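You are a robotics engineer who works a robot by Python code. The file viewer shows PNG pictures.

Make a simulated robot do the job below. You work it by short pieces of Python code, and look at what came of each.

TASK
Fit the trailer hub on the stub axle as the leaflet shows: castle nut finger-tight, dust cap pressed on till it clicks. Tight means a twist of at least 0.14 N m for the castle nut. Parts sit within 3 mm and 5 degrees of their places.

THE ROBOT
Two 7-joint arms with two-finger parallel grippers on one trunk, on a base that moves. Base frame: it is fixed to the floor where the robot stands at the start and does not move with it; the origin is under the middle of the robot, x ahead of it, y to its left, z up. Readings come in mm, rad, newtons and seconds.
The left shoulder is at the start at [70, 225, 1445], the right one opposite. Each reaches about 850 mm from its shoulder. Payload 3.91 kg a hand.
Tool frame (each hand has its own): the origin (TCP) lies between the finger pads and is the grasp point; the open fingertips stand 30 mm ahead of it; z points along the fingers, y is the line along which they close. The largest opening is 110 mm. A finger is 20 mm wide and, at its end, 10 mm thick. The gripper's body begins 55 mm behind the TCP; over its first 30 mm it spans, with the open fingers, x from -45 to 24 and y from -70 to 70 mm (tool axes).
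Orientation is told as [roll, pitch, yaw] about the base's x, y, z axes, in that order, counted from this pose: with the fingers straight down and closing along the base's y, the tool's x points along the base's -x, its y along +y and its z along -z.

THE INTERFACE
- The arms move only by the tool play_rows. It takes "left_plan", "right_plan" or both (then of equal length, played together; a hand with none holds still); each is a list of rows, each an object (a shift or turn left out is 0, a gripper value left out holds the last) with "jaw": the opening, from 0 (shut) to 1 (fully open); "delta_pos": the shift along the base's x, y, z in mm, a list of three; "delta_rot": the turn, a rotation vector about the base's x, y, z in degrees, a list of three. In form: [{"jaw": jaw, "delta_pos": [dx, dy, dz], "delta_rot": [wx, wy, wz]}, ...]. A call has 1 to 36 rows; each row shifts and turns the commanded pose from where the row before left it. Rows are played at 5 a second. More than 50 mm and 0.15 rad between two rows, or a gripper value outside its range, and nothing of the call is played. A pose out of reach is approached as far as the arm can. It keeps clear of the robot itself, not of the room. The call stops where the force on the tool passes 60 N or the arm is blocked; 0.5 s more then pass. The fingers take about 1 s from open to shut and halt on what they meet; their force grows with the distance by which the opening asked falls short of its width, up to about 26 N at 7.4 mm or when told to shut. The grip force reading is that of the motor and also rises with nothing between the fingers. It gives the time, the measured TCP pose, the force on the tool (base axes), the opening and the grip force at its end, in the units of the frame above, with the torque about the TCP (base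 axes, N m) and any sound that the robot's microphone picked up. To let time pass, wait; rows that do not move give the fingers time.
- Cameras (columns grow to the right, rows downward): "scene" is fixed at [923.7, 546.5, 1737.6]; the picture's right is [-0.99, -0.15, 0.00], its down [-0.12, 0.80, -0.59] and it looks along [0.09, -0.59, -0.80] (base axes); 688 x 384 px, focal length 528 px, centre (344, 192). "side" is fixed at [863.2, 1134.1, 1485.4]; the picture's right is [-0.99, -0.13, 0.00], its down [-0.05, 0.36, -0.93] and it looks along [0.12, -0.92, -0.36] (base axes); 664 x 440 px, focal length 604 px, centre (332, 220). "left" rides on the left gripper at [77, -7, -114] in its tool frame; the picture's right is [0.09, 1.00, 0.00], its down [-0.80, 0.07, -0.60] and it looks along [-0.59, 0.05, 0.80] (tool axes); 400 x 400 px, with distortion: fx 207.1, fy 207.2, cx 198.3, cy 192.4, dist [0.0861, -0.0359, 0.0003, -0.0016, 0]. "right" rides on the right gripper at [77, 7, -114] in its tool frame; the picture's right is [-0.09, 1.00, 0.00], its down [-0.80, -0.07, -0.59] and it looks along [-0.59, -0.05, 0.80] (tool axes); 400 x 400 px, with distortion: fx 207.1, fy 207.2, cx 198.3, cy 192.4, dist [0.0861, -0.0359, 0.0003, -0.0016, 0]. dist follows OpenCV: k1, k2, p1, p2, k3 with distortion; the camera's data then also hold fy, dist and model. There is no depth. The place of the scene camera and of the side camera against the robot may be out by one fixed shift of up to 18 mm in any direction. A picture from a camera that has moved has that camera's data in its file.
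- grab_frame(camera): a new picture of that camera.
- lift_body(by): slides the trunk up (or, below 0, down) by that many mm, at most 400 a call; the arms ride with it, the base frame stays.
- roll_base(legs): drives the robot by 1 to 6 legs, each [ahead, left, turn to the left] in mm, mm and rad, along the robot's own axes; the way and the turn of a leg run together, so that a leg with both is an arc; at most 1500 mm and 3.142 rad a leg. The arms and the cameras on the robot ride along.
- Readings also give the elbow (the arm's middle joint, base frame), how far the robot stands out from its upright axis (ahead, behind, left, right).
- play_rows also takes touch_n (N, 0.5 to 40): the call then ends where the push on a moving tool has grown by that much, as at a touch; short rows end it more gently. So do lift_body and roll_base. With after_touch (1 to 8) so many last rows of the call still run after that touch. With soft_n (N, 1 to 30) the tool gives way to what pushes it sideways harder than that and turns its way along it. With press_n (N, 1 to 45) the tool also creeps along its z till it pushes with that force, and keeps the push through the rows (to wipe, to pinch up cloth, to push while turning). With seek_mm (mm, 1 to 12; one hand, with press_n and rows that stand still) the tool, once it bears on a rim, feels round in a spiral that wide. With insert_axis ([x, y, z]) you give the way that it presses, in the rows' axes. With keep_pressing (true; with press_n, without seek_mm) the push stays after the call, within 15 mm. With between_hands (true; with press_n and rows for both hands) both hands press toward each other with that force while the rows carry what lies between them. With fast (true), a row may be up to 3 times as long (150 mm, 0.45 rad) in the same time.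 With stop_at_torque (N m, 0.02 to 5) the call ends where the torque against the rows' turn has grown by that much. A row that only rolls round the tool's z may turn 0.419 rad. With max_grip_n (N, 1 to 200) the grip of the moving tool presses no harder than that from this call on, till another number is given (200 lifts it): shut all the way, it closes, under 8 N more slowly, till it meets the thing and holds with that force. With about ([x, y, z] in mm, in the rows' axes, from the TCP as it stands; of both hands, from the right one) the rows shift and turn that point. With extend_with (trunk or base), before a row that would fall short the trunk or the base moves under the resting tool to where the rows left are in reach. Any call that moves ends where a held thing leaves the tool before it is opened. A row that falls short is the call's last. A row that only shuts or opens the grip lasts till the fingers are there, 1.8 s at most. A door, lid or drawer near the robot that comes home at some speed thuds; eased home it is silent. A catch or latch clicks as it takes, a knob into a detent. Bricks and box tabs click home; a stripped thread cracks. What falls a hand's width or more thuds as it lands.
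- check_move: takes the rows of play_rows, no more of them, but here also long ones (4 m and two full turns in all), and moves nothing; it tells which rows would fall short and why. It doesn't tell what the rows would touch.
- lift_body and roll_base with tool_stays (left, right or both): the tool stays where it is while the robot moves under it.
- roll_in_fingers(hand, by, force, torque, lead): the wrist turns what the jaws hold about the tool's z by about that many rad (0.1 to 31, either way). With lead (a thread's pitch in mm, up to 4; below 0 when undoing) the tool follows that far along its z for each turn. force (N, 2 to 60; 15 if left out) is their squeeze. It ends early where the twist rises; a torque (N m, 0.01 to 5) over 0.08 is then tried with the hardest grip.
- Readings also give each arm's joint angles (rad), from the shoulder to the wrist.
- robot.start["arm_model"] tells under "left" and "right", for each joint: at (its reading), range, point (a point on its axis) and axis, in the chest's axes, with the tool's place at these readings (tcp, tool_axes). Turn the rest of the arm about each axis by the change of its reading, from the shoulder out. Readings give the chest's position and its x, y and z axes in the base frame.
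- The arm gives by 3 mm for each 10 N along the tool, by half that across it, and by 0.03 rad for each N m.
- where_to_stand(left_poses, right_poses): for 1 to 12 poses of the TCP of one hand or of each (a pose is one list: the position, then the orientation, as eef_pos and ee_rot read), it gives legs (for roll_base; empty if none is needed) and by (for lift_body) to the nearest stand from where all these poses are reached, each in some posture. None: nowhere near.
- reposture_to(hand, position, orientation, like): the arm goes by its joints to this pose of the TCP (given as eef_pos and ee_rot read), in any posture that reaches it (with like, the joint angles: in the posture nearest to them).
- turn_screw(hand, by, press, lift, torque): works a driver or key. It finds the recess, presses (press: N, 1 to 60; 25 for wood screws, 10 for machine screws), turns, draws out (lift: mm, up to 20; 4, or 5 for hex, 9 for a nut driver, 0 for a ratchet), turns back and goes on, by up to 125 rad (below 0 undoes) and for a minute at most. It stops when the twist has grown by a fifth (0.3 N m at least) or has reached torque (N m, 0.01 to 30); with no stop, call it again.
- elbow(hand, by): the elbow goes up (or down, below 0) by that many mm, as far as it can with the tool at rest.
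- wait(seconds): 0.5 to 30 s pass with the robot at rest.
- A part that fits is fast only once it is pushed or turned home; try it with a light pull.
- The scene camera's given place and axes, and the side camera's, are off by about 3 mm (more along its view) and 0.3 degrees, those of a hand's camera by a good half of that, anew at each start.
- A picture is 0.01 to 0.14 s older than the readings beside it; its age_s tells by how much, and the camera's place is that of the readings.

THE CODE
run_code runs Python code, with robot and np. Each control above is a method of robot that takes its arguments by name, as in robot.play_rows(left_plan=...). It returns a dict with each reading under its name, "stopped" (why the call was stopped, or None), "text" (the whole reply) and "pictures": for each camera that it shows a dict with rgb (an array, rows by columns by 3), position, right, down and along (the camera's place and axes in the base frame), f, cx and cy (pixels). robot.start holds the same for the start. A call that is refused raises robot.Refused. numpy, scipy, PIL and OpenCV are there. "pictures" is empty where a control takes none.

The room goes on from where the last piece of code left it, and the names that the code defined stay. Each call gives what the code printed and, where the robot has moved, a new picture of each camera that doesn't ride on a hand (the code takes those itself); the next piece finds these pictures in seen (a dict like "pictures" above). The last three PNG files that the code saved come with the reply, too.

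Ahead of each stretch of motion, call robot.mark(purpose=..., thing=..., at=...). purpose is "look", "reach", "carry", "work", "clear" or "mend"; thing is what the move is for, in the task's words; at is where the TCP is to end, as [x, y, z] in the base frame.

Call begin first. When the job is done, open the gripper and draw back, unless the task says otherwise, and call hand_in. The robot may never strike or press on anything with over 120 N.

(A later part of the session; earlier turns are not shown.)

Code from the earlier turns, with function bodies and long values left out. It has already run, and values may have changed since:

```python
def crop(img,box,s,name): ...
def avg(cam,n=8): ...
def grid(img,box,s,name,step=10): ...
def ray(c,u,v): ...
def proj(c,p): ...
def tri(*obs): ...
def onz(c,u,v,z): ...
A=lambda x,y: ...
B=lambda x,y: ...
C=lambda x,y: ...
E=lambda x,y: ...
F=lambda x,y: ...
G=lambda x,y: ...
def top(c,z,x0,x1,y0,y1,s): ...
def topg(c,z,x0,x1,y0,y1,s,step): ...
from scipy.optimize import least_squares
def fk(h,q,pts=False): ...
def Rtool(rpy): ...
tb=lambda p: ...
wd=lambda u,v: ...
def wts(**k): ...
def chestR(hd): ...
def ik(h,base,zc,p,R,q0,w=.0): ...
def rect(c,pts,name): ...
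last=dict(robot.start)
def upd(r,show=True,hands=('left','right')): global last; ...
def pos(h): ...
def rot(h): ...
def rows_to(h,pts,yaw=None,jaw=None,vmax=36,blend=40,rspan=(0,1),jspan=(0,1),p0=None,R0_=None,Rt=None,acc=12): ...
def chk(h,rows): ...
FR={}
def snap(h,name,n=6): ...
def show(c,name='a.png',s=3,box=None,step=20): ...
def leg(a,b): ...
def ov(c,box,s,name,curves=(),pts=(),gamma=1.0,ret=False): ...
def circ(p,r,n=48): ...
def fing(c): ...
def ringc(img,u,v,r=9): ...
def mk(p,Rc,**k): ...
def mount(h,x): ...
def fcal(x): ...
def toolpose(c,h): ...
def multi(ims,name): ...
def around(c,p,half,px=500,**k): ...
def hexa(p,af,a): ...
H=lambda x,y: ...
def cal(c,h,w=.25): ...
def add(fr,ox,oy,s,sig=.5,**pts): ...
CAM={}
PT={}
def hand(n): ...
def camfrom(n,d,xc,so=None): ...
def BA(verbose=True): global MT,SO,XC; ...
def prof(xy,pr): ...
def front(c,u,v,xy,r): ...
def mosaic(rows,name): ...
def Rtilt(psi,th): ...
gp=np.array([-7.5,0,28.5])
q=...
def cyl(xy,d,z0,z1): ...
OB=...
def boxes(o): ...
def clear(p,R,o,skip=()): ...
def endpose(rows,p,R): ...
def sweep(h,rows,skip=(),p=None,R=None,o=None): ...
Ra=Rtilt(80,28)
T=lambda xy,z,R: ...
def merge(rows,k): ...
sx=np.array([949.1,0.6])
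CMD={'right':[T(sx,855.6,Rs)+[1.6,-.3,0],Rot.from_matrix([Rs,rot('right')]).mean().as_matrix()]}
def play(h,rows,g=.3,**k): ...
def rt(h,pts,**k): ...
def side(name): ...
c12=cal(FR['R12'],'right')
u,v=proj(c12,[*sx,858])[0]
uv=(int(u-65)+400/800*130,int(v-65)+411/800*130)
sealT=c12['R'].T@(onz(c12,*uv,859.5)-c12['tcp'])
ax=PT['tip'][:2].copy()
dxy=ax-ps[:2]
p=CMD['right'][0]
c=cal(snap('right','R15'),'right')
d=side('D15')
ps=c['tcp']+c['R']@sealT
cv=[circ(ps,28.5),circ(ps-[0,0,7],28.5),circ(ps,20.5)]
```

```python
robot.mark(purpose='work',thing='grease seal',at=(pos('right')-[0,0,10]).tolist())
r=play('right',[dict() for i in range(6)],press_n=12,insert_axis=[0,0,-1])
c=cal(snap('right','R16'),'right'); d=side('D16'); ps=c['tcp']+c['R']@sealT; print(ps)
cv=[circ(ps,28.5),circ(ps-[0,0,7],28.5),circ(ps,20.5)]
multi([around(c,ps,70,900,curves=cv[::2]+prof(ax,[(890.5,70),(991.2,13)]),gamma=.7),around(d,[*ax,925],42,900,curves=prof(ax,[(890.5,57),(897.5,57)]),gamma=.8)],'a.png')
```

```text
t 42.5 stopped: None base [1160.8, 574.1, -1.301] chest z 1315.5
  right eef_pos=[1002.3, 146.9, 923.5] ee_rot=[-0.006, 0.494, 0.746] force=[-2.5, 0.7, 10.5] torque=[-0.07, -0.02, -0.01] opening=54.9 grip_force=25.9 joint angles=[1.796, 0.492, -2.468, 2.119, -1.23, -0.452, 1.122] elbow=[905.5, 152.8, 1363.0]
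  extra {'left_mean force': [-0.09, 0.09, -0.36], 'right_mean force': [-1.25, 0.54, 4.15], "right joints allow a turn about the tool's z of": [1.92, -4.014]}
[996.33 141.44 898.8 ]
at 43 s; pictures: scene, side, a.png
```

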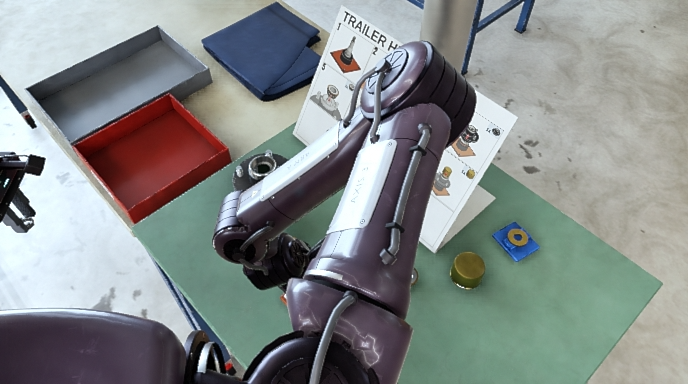

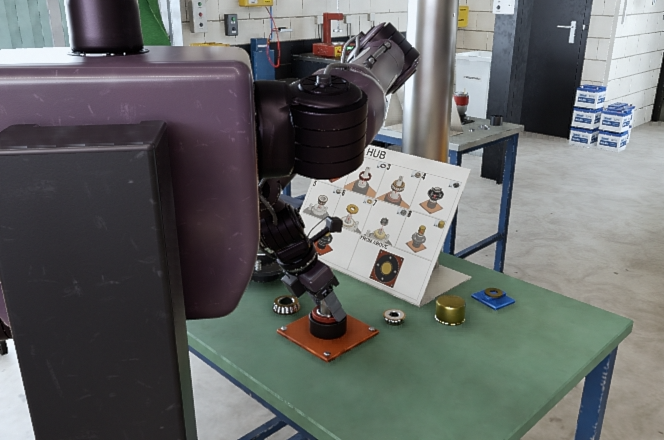

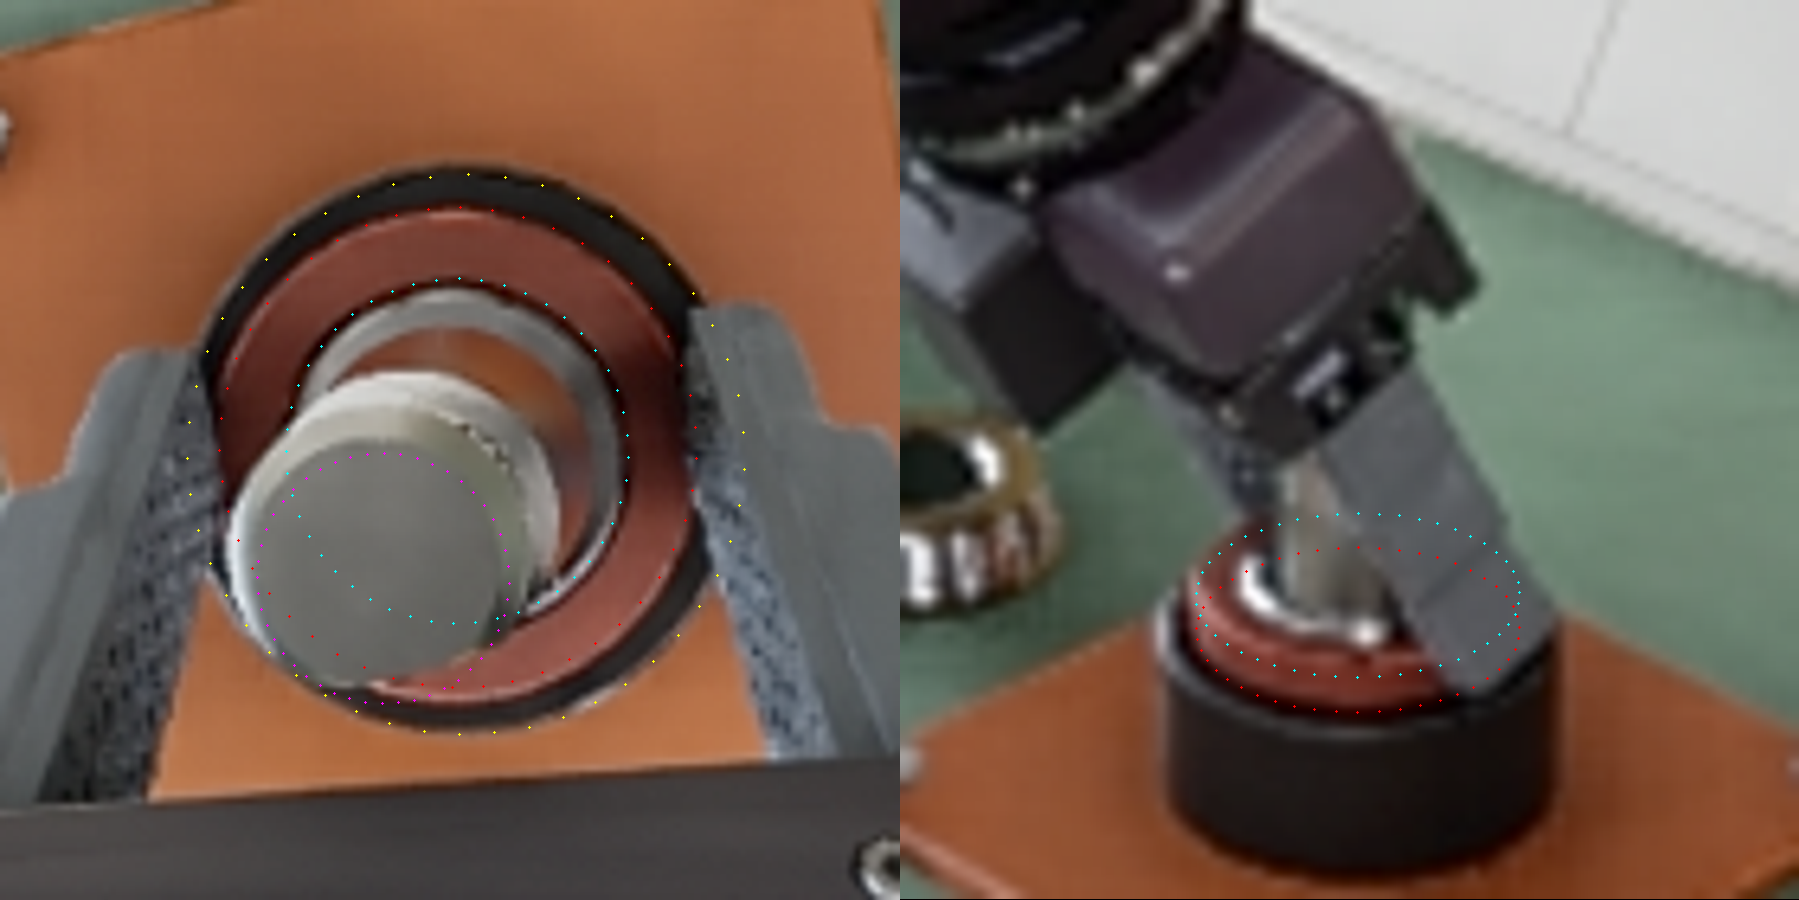

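```python
ix=PT['inner'][:2].copy()
robot.mark(purpose='clear',thing='grease seal',at=T(ax,1015,Ra).tolist())
play('right',[dict(jaw=74/110)])
robot.mark(purpose='reach',thing='inner bearing',at=T(ix,858,Ra).tolist())
rw=rt('right',[T(ax,1022,Ra),T(ix,1022,Ra),T(ix,885,Ra)],Rt=Ra,blend=[35,60],vmax=34,acc=11)
sweep('right',rw[1:],skip=('seal',),p=pos('right')+rw[0]['delta_pos'])
play('right',rw)
c=cal(snap('right','R17'),'right'); d=side('D17')
multi([around(c,PT['inner'],70,900,curves=prof(ix,[(869.2,48),(853,55)]),gamma=.7),around(d,[*ax,925],42,900,curves=prof(ax,[(890.5,57),(897.5,57)]),gamma=.8)],'a.png')
```

```text
t 44.1 stopped: None base [1160.9, 574.1, -1.301] chest z 1315.2
  right eef_pos=[1002.3, 146.4, 924.0] ee_rot=[-0.001, 0.492, 0.747] force=[0.9, 0.6, -1.0] torque=[0.03, 0.02, 0.04] opening=74.1 grip_force=0.1 joint angles=[1.799, 0.496, -2.466, 2.124, -1.232, -0.45, 1.122] elbow=[902.1, 154.7, 1361.1]
  extra {'left_mean force': [-0.14, 0.03, -0.11], 'right_mean force': [-0.42, 0.39, -0.25], "right joints allow a turn about the tool's z of": [1.92, -4.014]}
   meas-cmd [ 0.  -0.5  0.5] [ 4.59  1.52 -1.37]
{'axle': (6, 'body', 0), 'hub': (46, 'f-', 12), 'inner': (16, 'fing+', 12)}
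t 47.3 stopped: None base [1160.9, 574.1, -1.301] chest z 1315.2
  right eef_pos=[1099.8, 63.4, 910.8] ee_rot=[0.005, 0.486, 0.752] force=[0.0, -0.4, 1.1] torque=[0.01, 0.03, -0.02] opening=74.1 grip_force=0.1 joint angles=[1.719, 0.239, -2.365, 1.677, -1.199, -0.22, 0.958] elbow=[984.0, 147.8, 1346.0]
  extra {"right joints allow a turn about the tool's z of": [2.094, -4.014]}
   meas-cmd [-0.43  0.96 -2.89] [5.07 1.04 1.9 ]
at 47 s; pictures: scene, side, a.png
```

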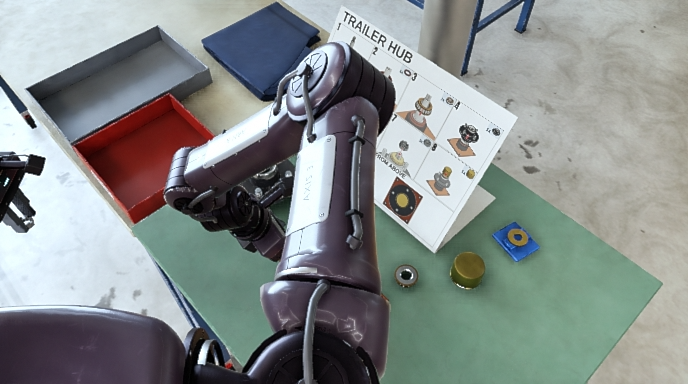

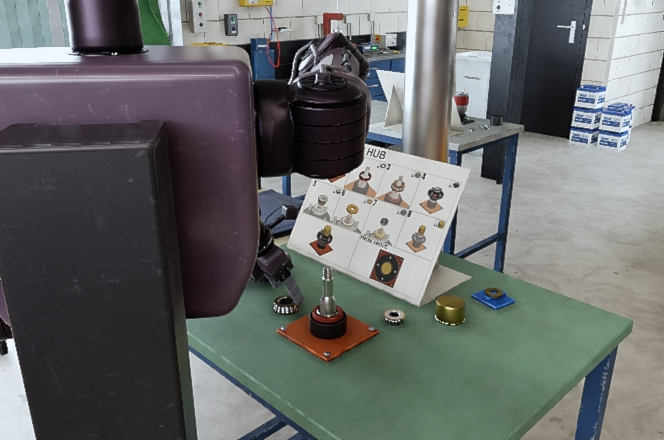

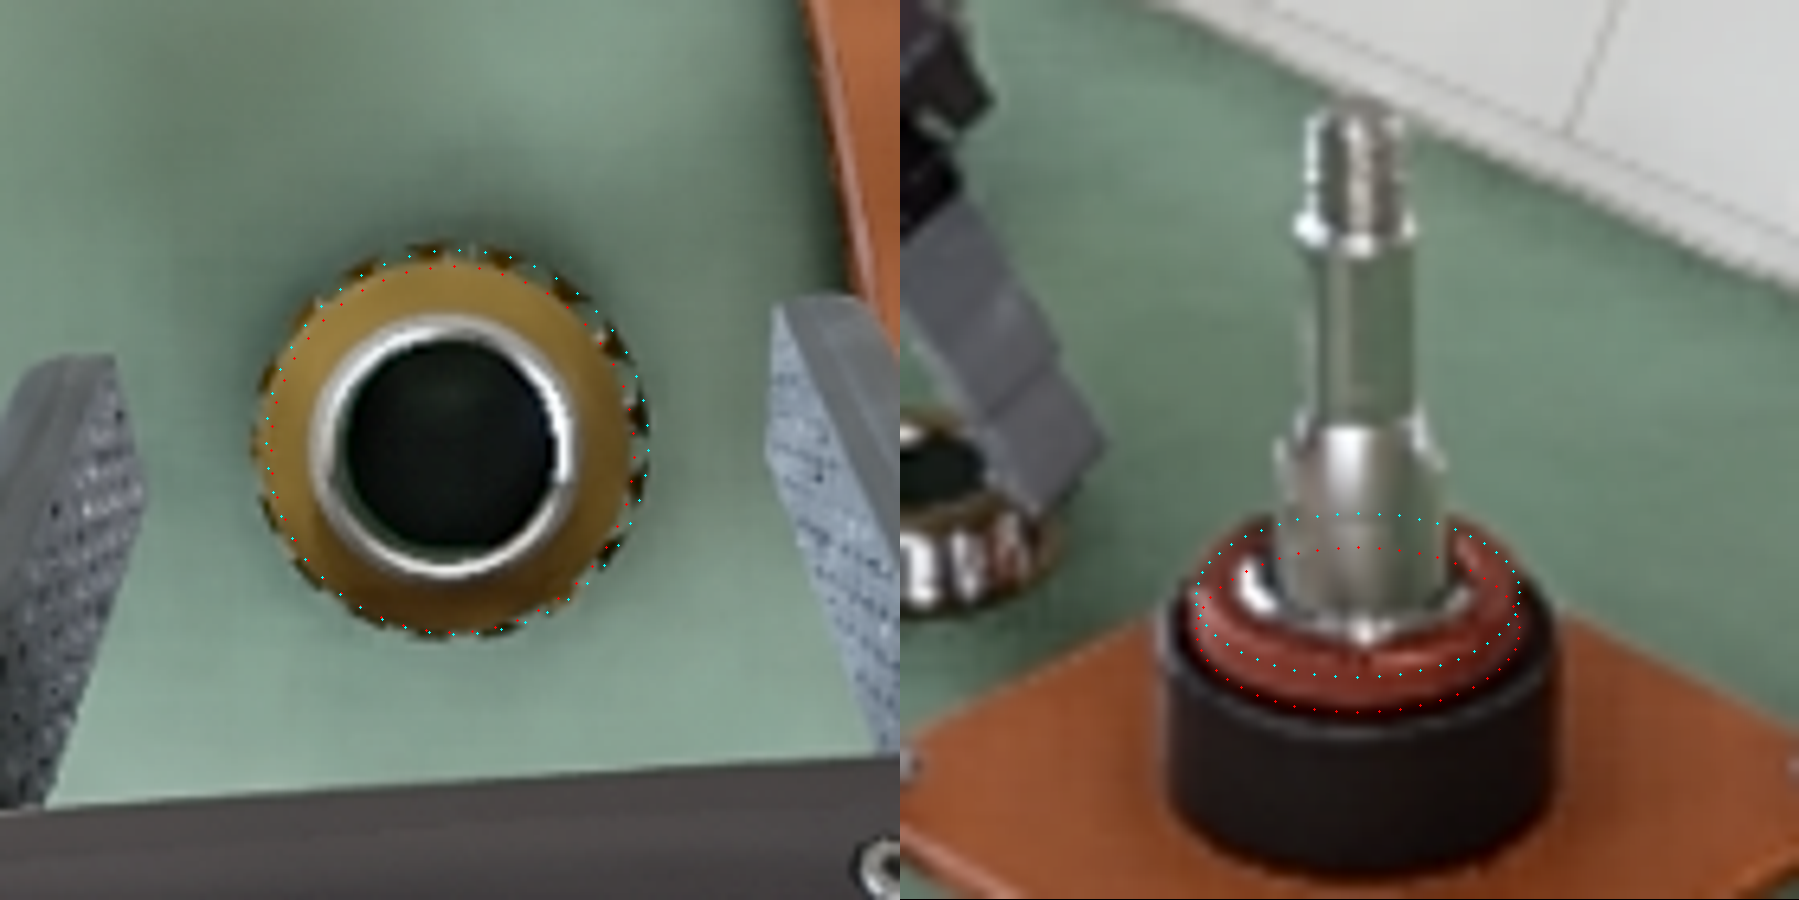

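```python
def croppx(c,p,half,px,x,y):
    u,v=proj(c,np.array(p,float))[0]; return int(u-half)+x*2*half/px,int(v-half)+y*2*half/px
uv=croppx(c,PT['inner'],70,900,444,447); pi_=onz(c,*uv,869.2); g=c['tcp']+c['R']@gp; print(pi_,g)
p=CMD['right'][0]; dxy=(pi_-g)[:2]
play('right',rt('right',[p+[*dxy,856.5-g[2]]],vmax=5,acc=4),touch_n=4)
c=cal(snap('right','R18'),'right'); ims=[around(c,c['tcp']+c['R']@gp,60,700,pts=[c['tcp']+c['R']@gp+[0,0,12.7]],gamma=.7)]
play('right',[dict(jaw=0)])
c=cal(snap('right','R19'),'right'); ims+=[around(c,c['tcp']+c['R']@gp,60,700,pts=[c['tcp']+c['R']@gp+[0,0,12.7]],gamma=.7)]; print(c['tcp']+c['R']@gp)
multi(ims,'a.png')
if 45<last['right_opening']<58:
    robot.mark(purpose='carry',thing='inner bearing',at=T(ax,904,Ra).tolist())
    rw=rt('right',[T(ix,1028,Ra),T(ax,1028,Ra),T(ax,1004,Ra)],Rt=Ra,blend=[55,18],vmax=28,acc=9)
    play('right',rw)
    c=cal(snap('right','R20'),'right'); d=side('D20'); g=c['tcp']+c['R']@gp; print(g)
    multi([around(c,g,60,900,pts=[g+[0,0,12.7]],curves=prof(ax,[(991.4,13)]),gamma=.7),around(d,g,30,900,curves=[circ(g+[0,0,12.7],24),circ(g-[0,0,3.7],27.5)],gamma=.8)],'b.png')
```

```text
[1095.22   56.45  869.2 ] [1094.96   58.49  881.83]
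t 49.1 stopped: None base [1160.9, 574.1, -1.301] chest z 1311.7
  right eef_pos=[1099.9, 60.6, 884.5] ee_rot=[0.005, 0.486, 0.752] force=[-0.2, 0.1, -0.4] torque=[-0.02, -0.01, -0.01] opening=74.1 grip_force=0.1 joint angles=[1.634, 0.248, -2.335, 1.604, -1.201, -0.271, 0.915] elbow=[981.7, 148.8, 1319.2]
  extra {"right joints allow a turn about the tool's z of": [2.269, -4.014]}
   meas-cmd [-0.46 -0.09 -2.99] [3.55 0.73 1.33]
t 50.5 stopped: None base [1160.9, 574.1, -1.301] chest z 1311.7
  right eef_pos=[1099.8, 60.4, 885.9] ee_rot=[0.009, 0.488, 0.756] force=[-0.5, -0.2, 2.6] torque=[0.0, 0.07, 0.01] opening=53.6 grip_force=25.7 joint angles=[1.635, 0.244, -2.334, 1.599, -1.206, -0.265, 0.911] elbow=[980.9, 146.0, 1320.5]
  extra {'left_mean force': [-0.04, 0.03, -0.56], 'right_mean force': [-0.42, 0.19, 1.56], "right joints allow a turn about the tool's z of": [2.269, -4.014]}
   meas-cmd [-0.42 -0.26 -0.69] [3.69 4.39 3.05]
[1094.95   55.76  857.05]
t 53.6 stopped: None base [1160.9, 574.1, -1.301] chest z 1316.1
  right eef_pos=[1002.6, 148.1, 1032.3] ee_rot=[0.002, 0.486, 0.749] force=[0.7, -0.1, -1.9] torque=[-0.01, 0.02, -0.01] opening=49.2 grip_force=22.8 joint angles=[2.183, 0.541, -2.442, 2.346, -1.295, -0.168, 1.143] elbow=[881.4, 192.6, 1458.0]
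  extra {"right joints allow a turn about the tool's z of": [1.92, -4.014]}
   meas-cmd [ 0.37  0.63 -0.39] [ 3.13 -0.77  0.3 ]
[ 997.92  143.32 1003.45]
at 54 s; pictures: scene, side, a.png, b.png
```

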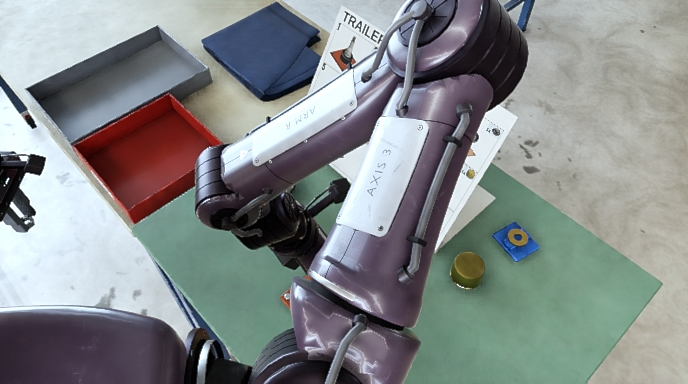

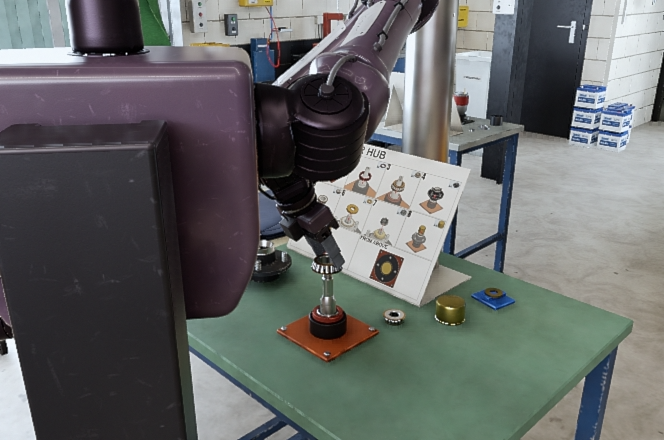

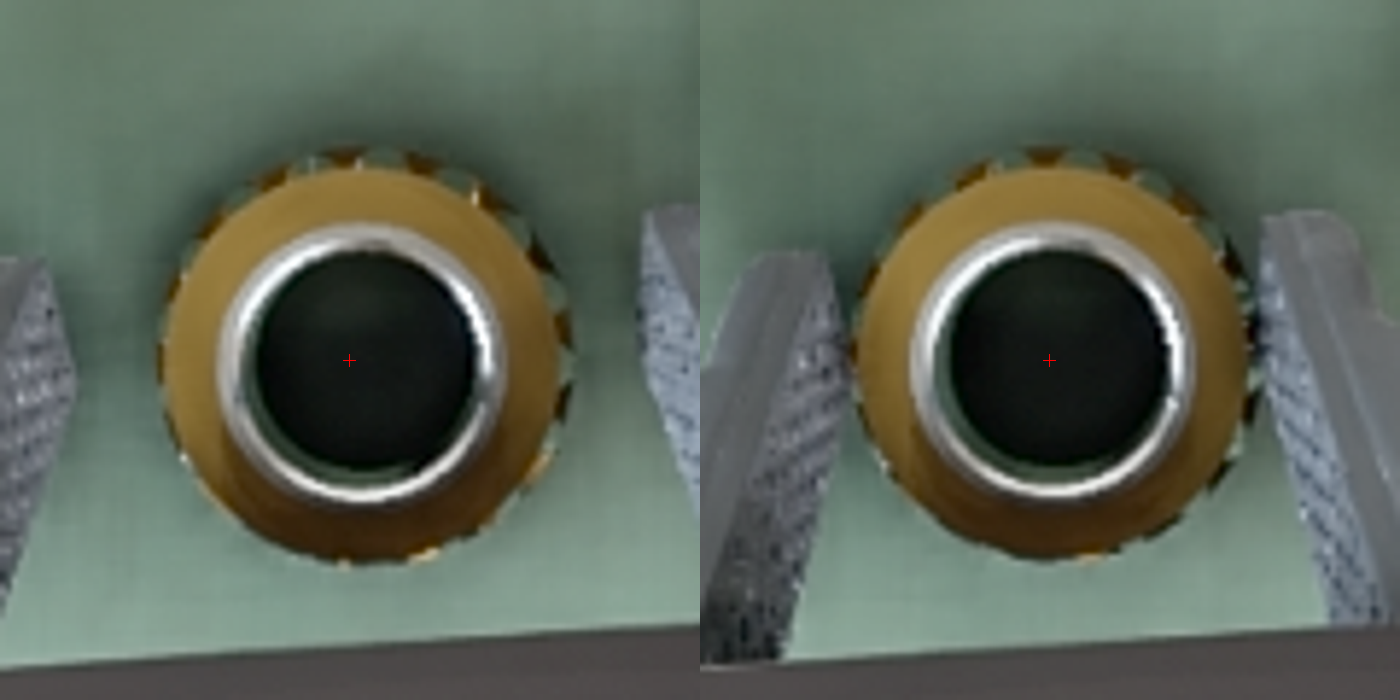

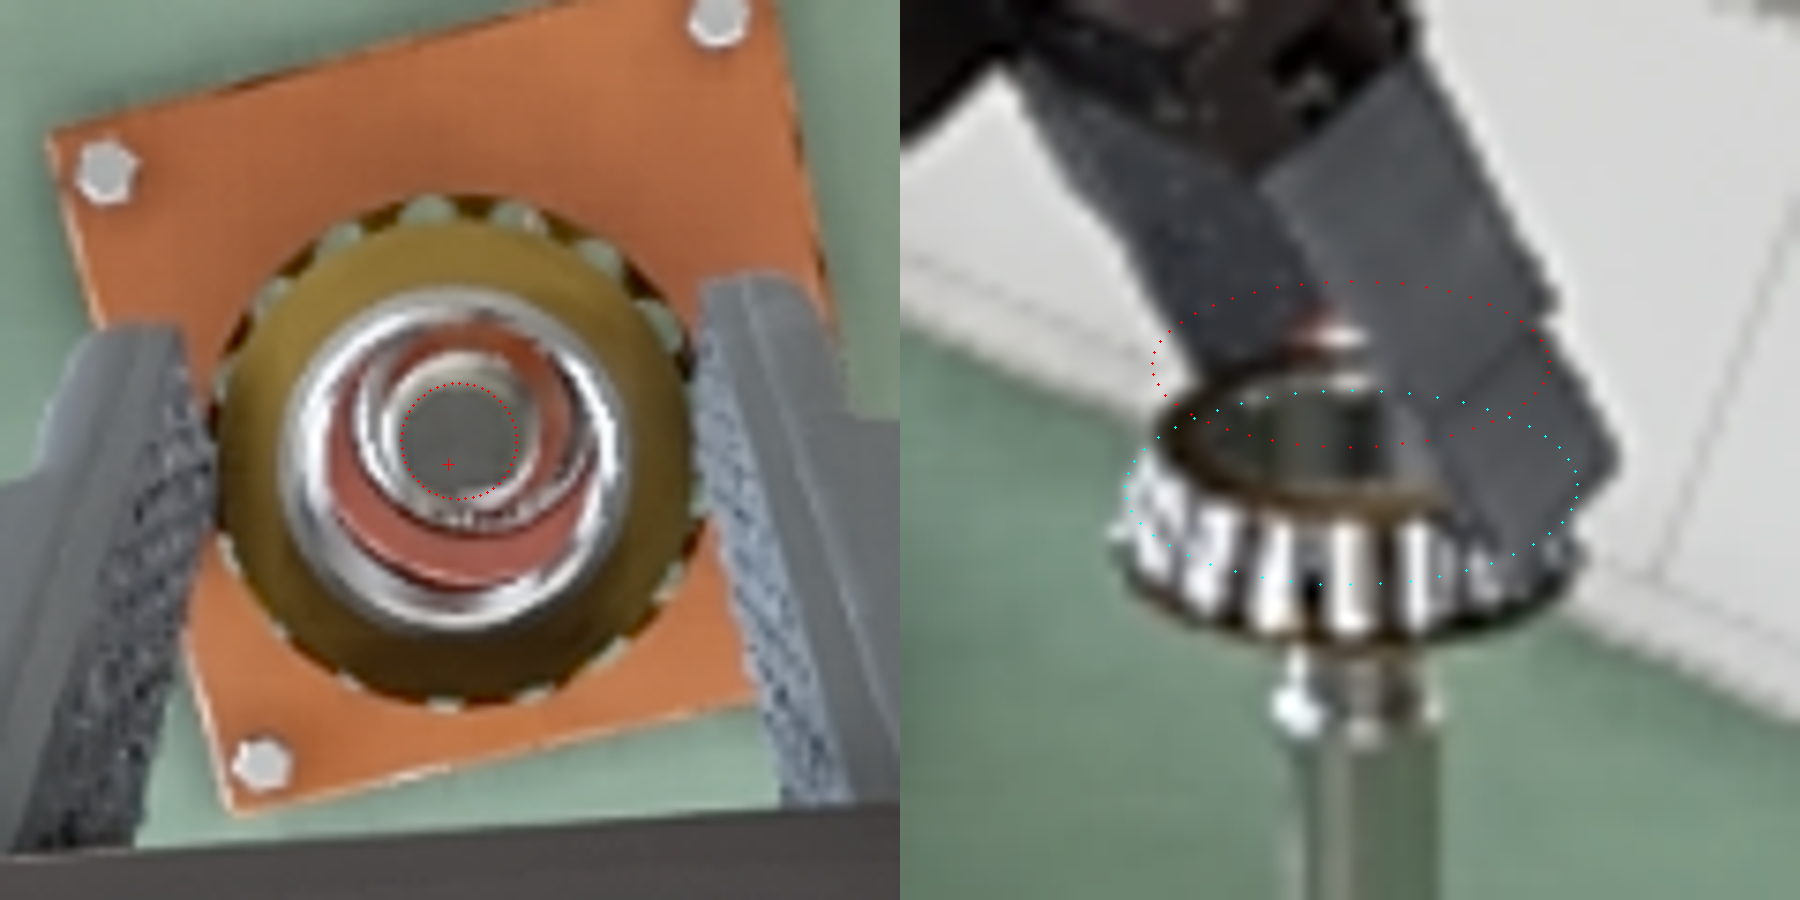

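```python
play('right',[dict(delta_pos=[-.1,-.15,-z]) for z in(12,22,18,8)])
if last['right_opening']>40:
    play('right',[dict(delta_pos=[0,0,-4]) for z in range(8)],touch_n=8)
c=cal(snap('right','R21',2),'right'); d=side('D21'); g=c['tcp']+c['R']@gp; print(g)
multi([around(c,g,70,900,curves=prof(ax,[(991.4,13),(890.5,70)]),gamma=.7),around(d,[*ax,925],42,900,curves=prof(ax,[(900,55),(916.5,48)]),gamma=.8)],'b.png')
```

```text
t 54.8 stopped: None base [1160.9, 574.1, -1.301] chest z 1314.8
  right eef_pos=[1003.3, 146.1, 971.3] ee_rot=[0.0, 0.486, 0.747] force=[0.5, 0.0, -2.2] torque=[0.0, -0.01, -0.01] opening=49.2 grip_force=22.5 joint angles=[1.997, 0.471, -2.51, 2.234, -1.208, -0.319, 1.157] elbow=[908.9, 167.0, 1414.1]
  extra {"right joints allow a turn about the tool's z of": [1.92, -4.014]}
   meas-cmd [ 1.36 -0.96 -1.27] [ 0.89 -1.74 -0.85]
t 57.2 stopped: stopped in row 8 (right hand): the force on the tool changed by as much as was asked; the commanded pose now lies on the row's line, as far along as the tool got base [1160.9, 574.1, -1.301] chest z 1315.0
  right eef_pos=[1001.3, 146.5, 943.7] ee_rot=[0.002, 0.494, 0.746] force=[-1.1, -2.4, -0.2] torque=[-0.11, 0.05, 0.02] opening=48.3 grip_force=20.7 joint angles=[1.874, 0.483, -2.482, 2.173, -1.236, -0.398, 1.147] elbow=[906.7, 158.6, 1382.9]
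  extra {"right joints allow a turn about the tool's z of": [1.92, -4.014], 'stopped in row 8 (right hand)': "the force on the tool changed by as much as was asked; the commanded pose now lies on the row's line, as far along as the tool got"}
[996.27 141.78 914.93]
at 57 s; pictures: scene, side, b.png
```

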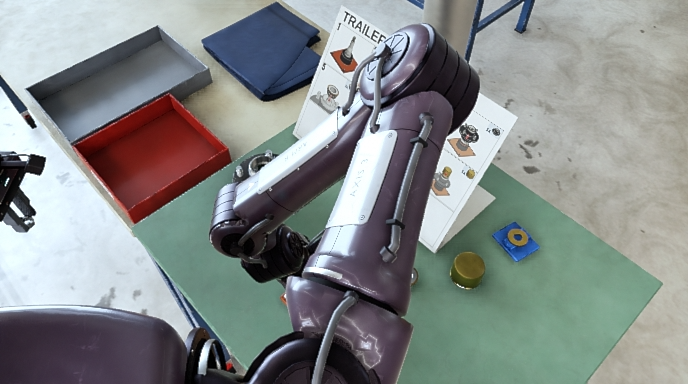

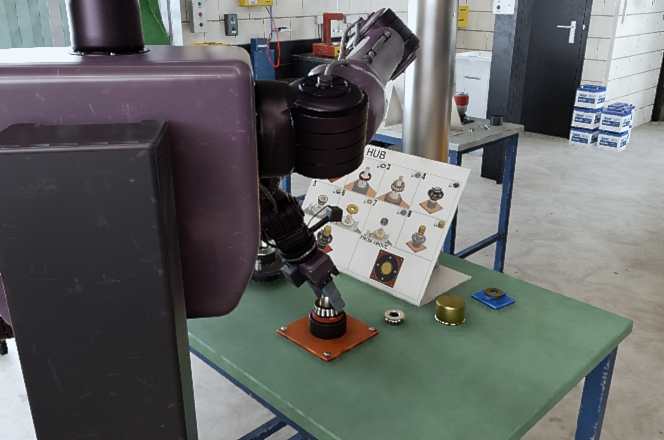

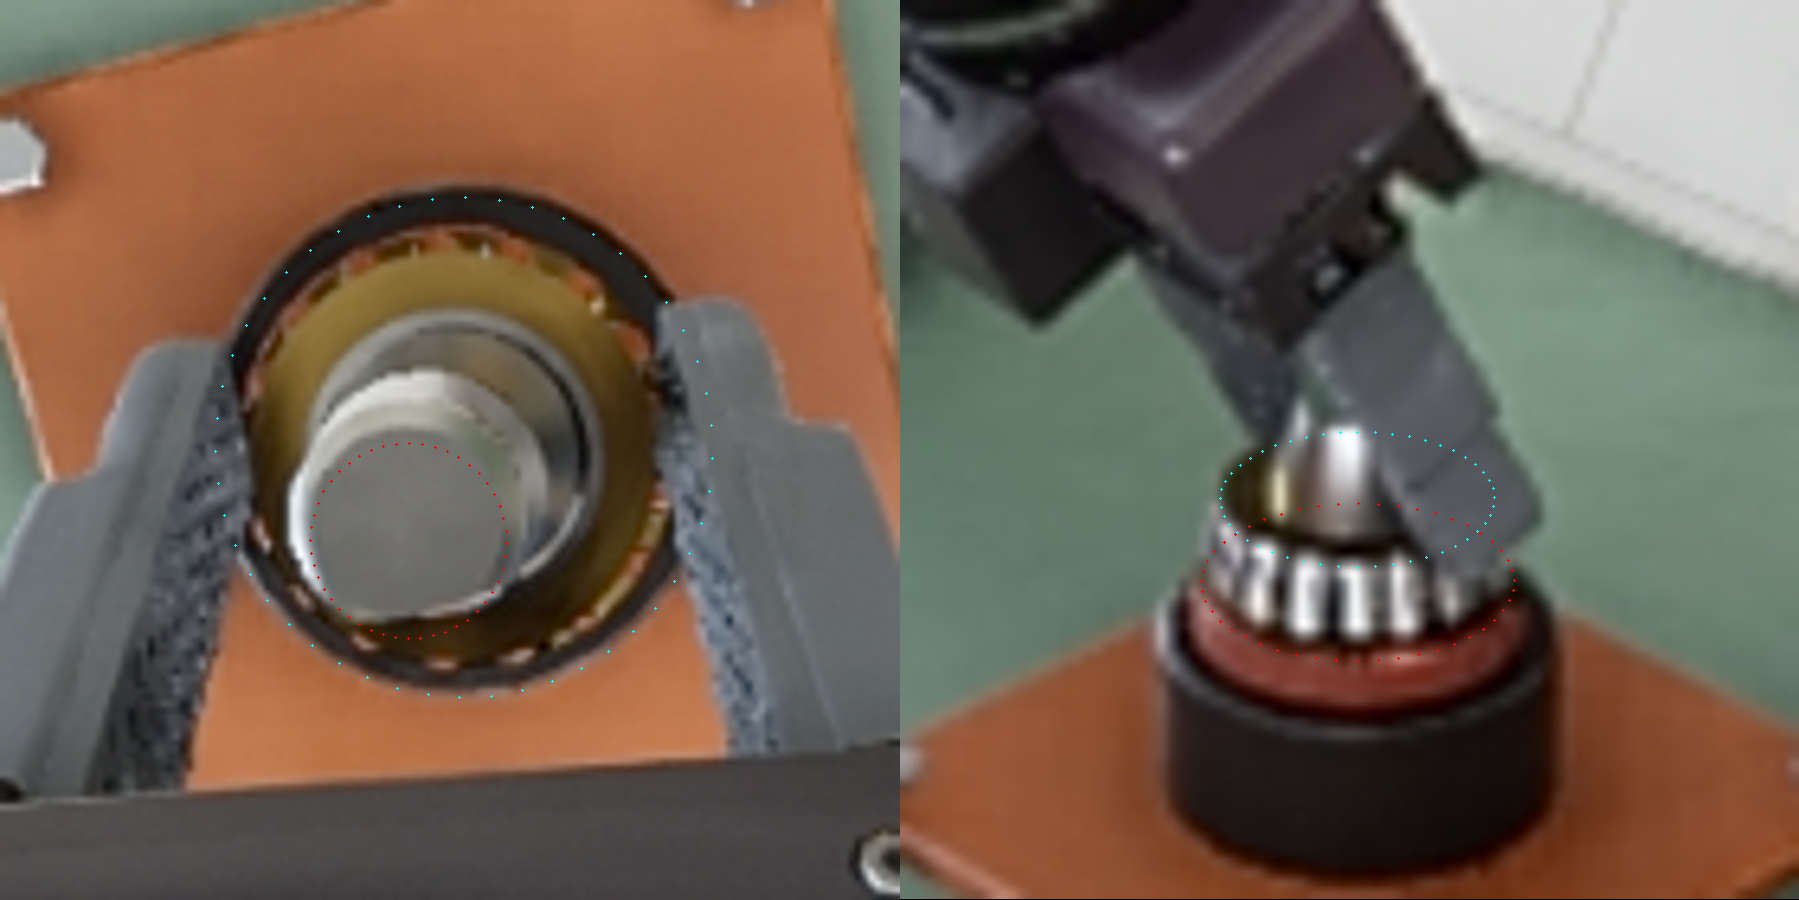

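```python
OB.pop('seal'); OB['inner']=np.concatenate([cyl(ax,57,891,899),cyl(ax,50,901,918)])
hx=PT['hub'][:2].copy(); print([np.degrees(np.arctan2(*(PT[k]-PT['hub'])[1::-1])) for k in('sL','sF','sR')],np.degrees(np.arctan2(*(PT['bL']-PT['bB'])[1::-1])))
Rh=Rtilt(83.7,0); Rh2=Rtilt(43.7,0)
robot.mark(purpose='clear',thing='inner bearing',at=T(ax,1015,Ra).tolist())
play('right',[dict(jaw=74/110)])
rw=rt('right',[T(ax,1025,Ra),[*hx,1045],[*hx,968]],Rt=Rh,blend=[35,70],rspan=(.15,.9),vmax=36,acc=12)
sweep('right',rw)
p,R=endpose(rw,*CMD['right']); r2=rows_to('right',[[*hx,927]],p0=p,R0_=R); p,R=endpose(r2,p,R)
r3=rows_to('right',[[*hx,1090],[*ax,1090],[*ax,966]],p0=p,R0_=R,Rt=Rh2,rspan=(.15,.7),blend=[70,15])
r=chk('right',merge(rw+r2+r3,2))
if 'every row is in reach' in r['text']:
    robot.mark(purpose='reach',thing='hub',at=[*hx,927])
    play('right',rw)
    c=cal(snap('right','R22'),'right'); d=side('D22')
    multi([around(c,PT['hub']-[0,0,20],90,900,curves=prof(hx,[(928,52),(891,130),(910,100)]),gamma=.7),around(d,[*ax,925],42,900,curves=prof(ax,[(901,55),(917.5,48)]),gamma=.8)],'b.png')
```

```text
[np.float64(-0.08141639063818903), np.float64(90.43521402414629), np.float64(-176.33925914362155)] 51.61590421052008
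t 58.1 stopped: None base [1160.9, 574.1, -1.301] chest z 1315.0
  right eef_pos=[1003.5, 147.5, 943.8] ee_rot=[-0.003, 0.486, 0.744] force=[0.2, 1.0, 0.7] torque=[0.03, 0.0, 0.02] opening=74.5 grip_force=0.1 joint angles=[1.878, 0.494, -2.482, 2.176, -1.227, -0.401, 1.14] elbow=[905.3, 158.5, 1383.0]
  extra {'left_mean force': [-0.12, 0.15, -0.07], 'right_mean force': [-0.94, -1.18, 0.1], "right joints allow a turn about the tool's z of": [1.92, -4.014]}
   meas-cmd [2.2 1.  0.1] [ 2.18 -8.87  0.35]
{'axle': (15, 'body', 0), 'hub': (12, 'fing+', 14), 'inner': (11, 'fing+', 0)}
19 rows: every row is in reach
t 62.0 stopped: None base [1160.9, 574.1, -1.301] chest z 1317.4
  right eef_pos=[1178.3, -85.4, 969.1] ee_rot=[0.0, -0.007, 0.811] force=[-0.2, -0.2, 0.0] torque=[-0.01, -0.02, -0.03] opening=74.5 grip_force=0.0 joint angles=[1.637, 0.138, -2.229, 0.784, -1.121, 0.496, 0.202] elbow=[1021.1, 150.8, 1327.6]
  extra {"right joints allow a turn about the tool's z of": [3.142, -3.491]}
   meas-cmd [ 1.99 -1.    1.1 ] [ 5.08 -4.82 -1.34]
at 62 s; pictures: scene, side, b.png
```

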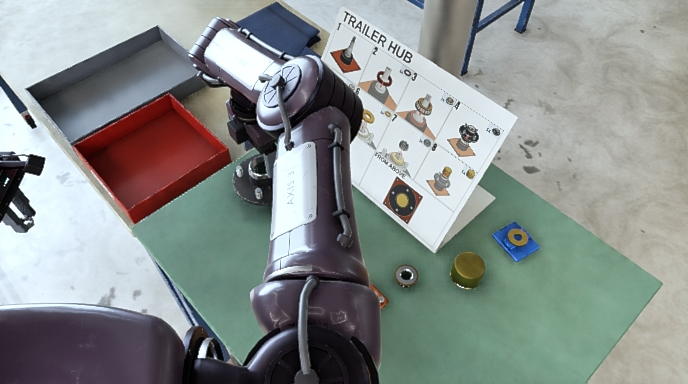

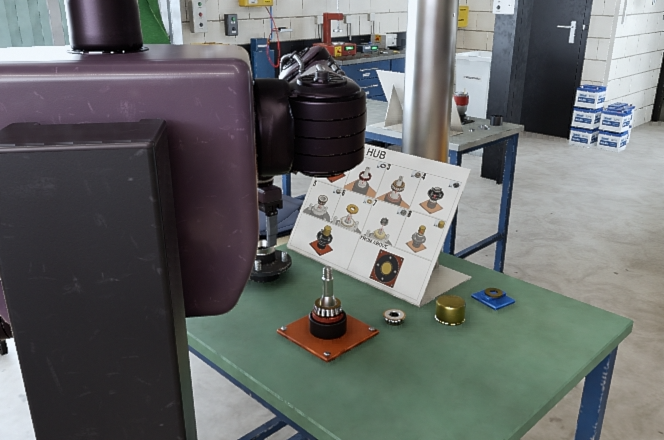

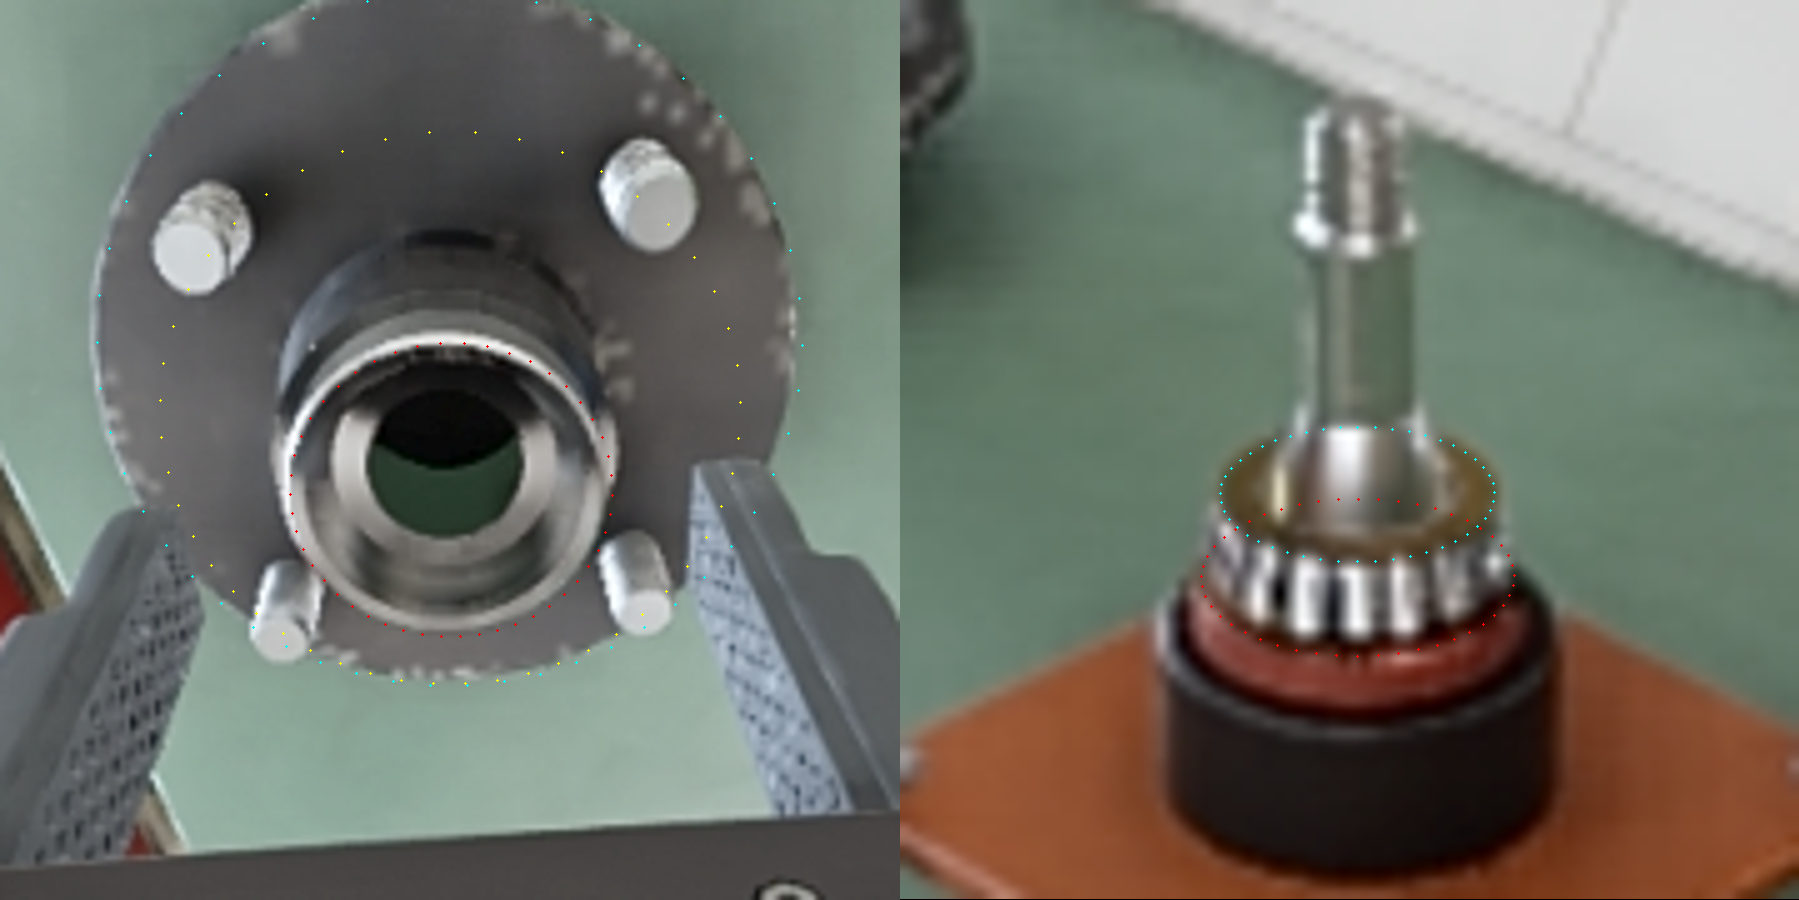

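```python
pc=PT['hub']-[0,0,20]
st=np.array([onz(c,*croppx(c,pc,90,900,x,y),911) for x,y in((191,258),(659,212),(640,609),(279,636))]); m=st.mean(0)
print(m,np.linalg.norm(st-m,axis=1),np.degrees(np.arctan2(st[:,1]-m[1],st[:,0]-m[0])))
def fitc(pp):
    pp=np.array(pp)[:,:2]; return least_squares(lambda x:np.linalg.norm(pp-x[:2],axis=1)-x[2],[*pp.mean(0),20]).x
rim=fitc([onz(c,*croppx(c,pc,90,900,x,y),928) for x,y in((283,485),(608,480),(445,333),(445,632))]); print(rim)
hc=(rim[:2]+m[:2])/2; print(hc-c['tcp'][:2])
p=CMD['right'][0]; dxy=hc-c['tcp'][:2]
play('right',rt('right',[p+[*dxy,-15],p+[*dxy,927-c['tcp'][2]]],Rt=Rh,vmax=14,acc=7,blend=10))
play('right',[dict(jaw=0)])
c0=cal(snap('right','R23'),'right')
robot.mark(purpose='carry',thing='hub',at=[*ax,968])
play('right',[dict(delta_pos=[0,0,z]) for z in (3,6,7,4)])
c=cal(snap('right','R24'),'right')
multi([around(k,k['tcp'],90,800,curves=[circ(k['tcp']+[0,0,1],26),circ(k['tcp']+[0,0,-36],65)],gamma=.7) for k in(c0,c)],'a.png')
```

```text
[1176.56  -86.15  911.  ] [50.09 50.55 49.89 50.13] [ -88.21 -178.86   91.31    1.36]
[1175.96  -85.96   26.14]
[-1.94 -0.51]
t 63.3 stopped: None base [1160.9, 574.1, -1.301] chest z 1317.4
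  right eef_pos=[1175.9, -85.9, 926.6] ee_rot=[0.0, -0.007, 0.811] force=[-0.4, 0.1, 0.3] torque=[0.01, -0.02, -0.01] opening=74.5 grip_force=0.0 joint angles=[1.543, 0.099, -2.255, 0.686, -1.065, 0.496, 0.188] elbow=[1028.5, 150.8, 1297.7]
  extra {"right joints allow a turn about the tool's z of": [3.491, -3.491]}
   meas-cmd [ 0.93 -0.69  0.02] [ 5.08 -4.82 -1.34]
t 64.5 stopped: None base [1160.9, 574.1, -1.301] chest z 1317.4
  right eef_pos=[1175.9, -86.2, 926.9] ee_rot=[0.0, -0.005, 0.814] force=[1.6, -2.6, -0.3] torque=[-0.07, 0.3, 0.05] opening=56.1 grip_force=25.7 joint angles=[1.543, 0.099, -2.255, 0.686, -1.063, 0.496, 0.185] elbow=[1028.5, 150.8, 1297.7]
  extra {'left_mean force': [0.02, 0.03, -0.29], 'right_mean force': [-0.15, -0.32, 0.31], "right joints allow a turn about the tool's z of": [3.491, -3.491]}
   meas-cmd [ 0.65 -0.78  0.31] [ 2.11 -1.99  2.06]
t 66.3 stopped: None base [1160.9, 574.1, -1.301] chest z 1315.9
  right eef_pos=[1174.8, -85.3, 946.4] ee_rot=[0.0, -0.006, 0.815] force=[-0.1, 0.3, -17.2] torque=[-0.01, 0.0, 0.0] opening=55.9 grip_force=25.9 joint angles=[1.573, 0.145, -2.157, 0.744, -1.145, 0.424, 0.147] elbow=[1013.6, 149.5, 1307.0]
  extra {"right joints allow a turn about the tool's z of": [3.316, -3.491]}
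   meas-cmd [-0.64  0.35 -0.28] [ 2.2  -2.08  2.44]
at 66 s; pictures: scene, side, a.png
```

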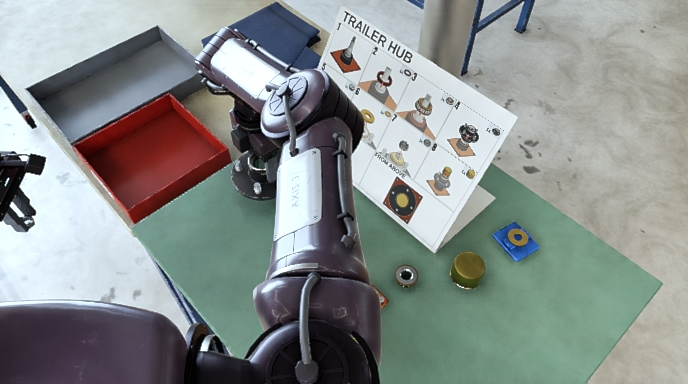

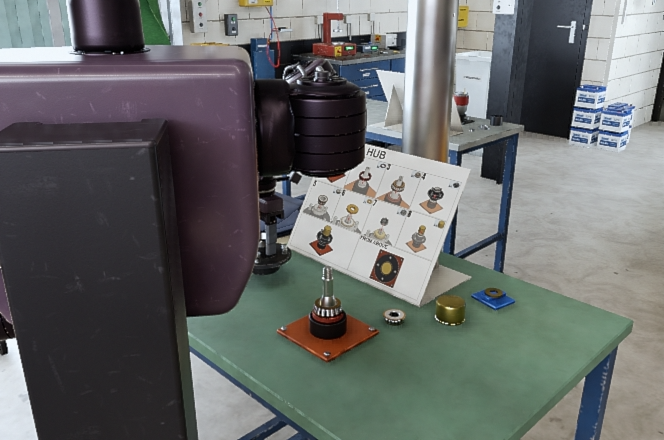

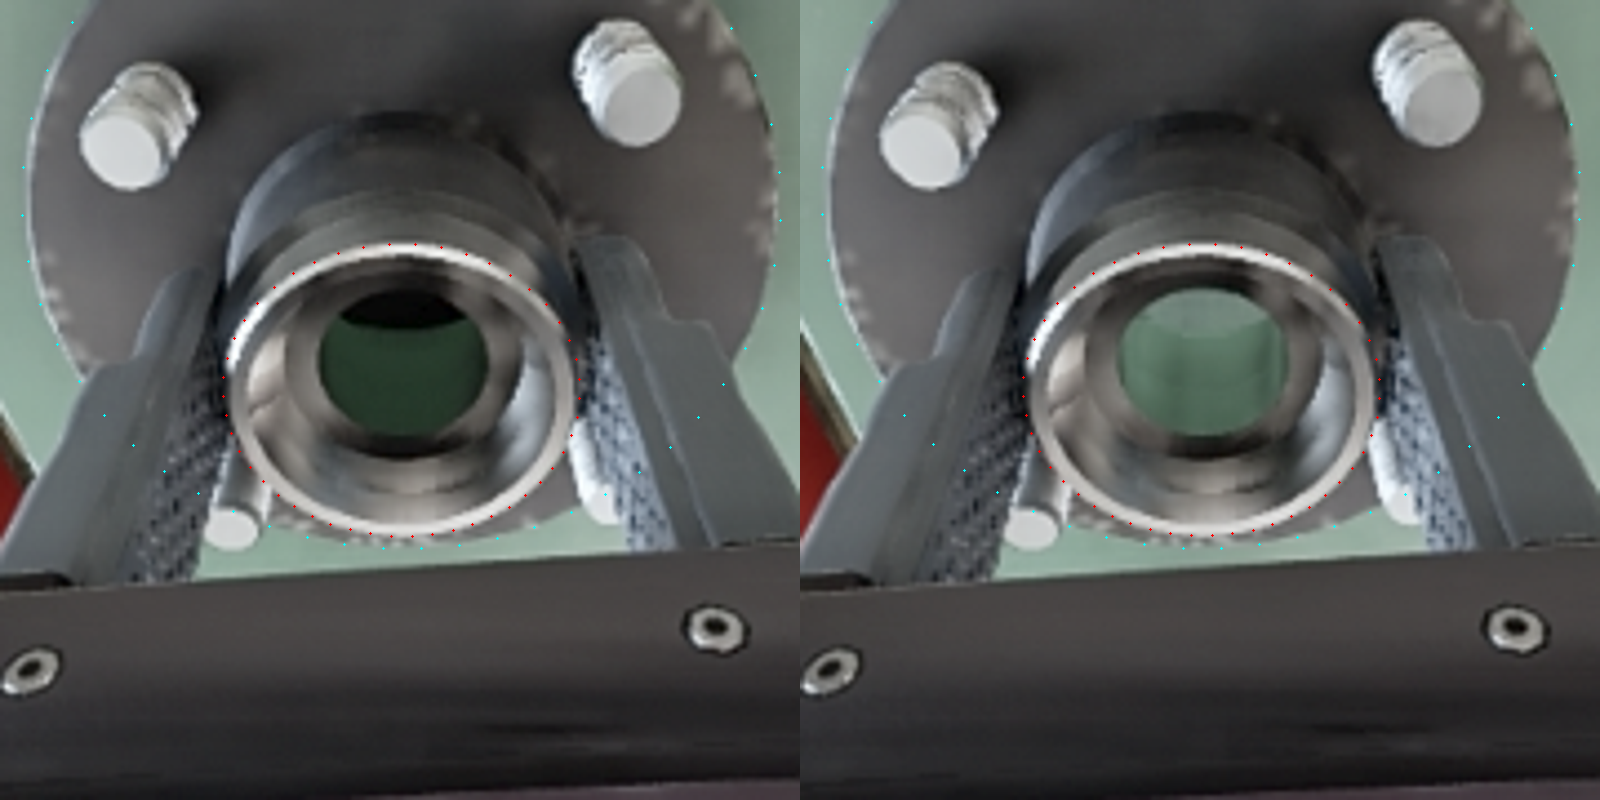

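```python
rw=rt('right',[[*hc,1092],[*ax,1092],[*ax,1058]],Rt=Rh2,rspan=(.15,.8),blend=[70,20],vmax=24,acc=6)
p=CMD['right'][0].copy()
print([(round(np.linalg.norm((q:=endpose(rw[:i+1],p,np.eye(3))[0])[:2]-ax)),round(q[2]-74)) for i in range(len(rw))])
play('right',rw)
c=cal(snap('right','R25'),'right'); d=side('D25'); t=c['tcp']
multi([around(c,t,90,800,curves=[circ(t+[0,0,1],26),circ(t+[0,0,-36],65)],gamma=.7),around(d,[*ax,975],60,900,curves=[circ(t+[0,0,-74],36),circ(t+[0,0,-36],65)],gamma=.7)],'a.png')
```

```text
[(290, 876), (290, 886), (290, 901), (290, 923), (290, 947), (288, 971), (279, 993), (262, 1009), (239, 1017), (215, 1018), (191, 1018), (168, 1018), (144, 1018), (120, 1018), (96, 1018), (72, 1018), (48, 1018), (24, 1018), (4, 1012), (0, 997), (0, 988), (0, 984)]
t 71.9 stopped: None base [1160.9, 574.1, -1.301] chest z 1316.2
  right eef_pos=[997.2, 144.1, 1056.7] ee_rot=[-0.002, -0.002, 0.119] force=[0.4, 0.7, -18.0] torque=[-0.04, 0.0, 0.01] opening=55.9 grip_force=25.9 joint angles=[2.155, 1.14, -2.213, 2.248, -1.344, 0.112, 1.199] elbow=[738.3, 255.8, 1385.7]
  extra {"right joints allow a turn about the tool's z of": [1.745, -4.189]}
   meas-cmd [-0.07  1.23 -1.3 ] [-1.75 -2.22  4.79]
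at 72 s; pictures: scene, side, a.png
```

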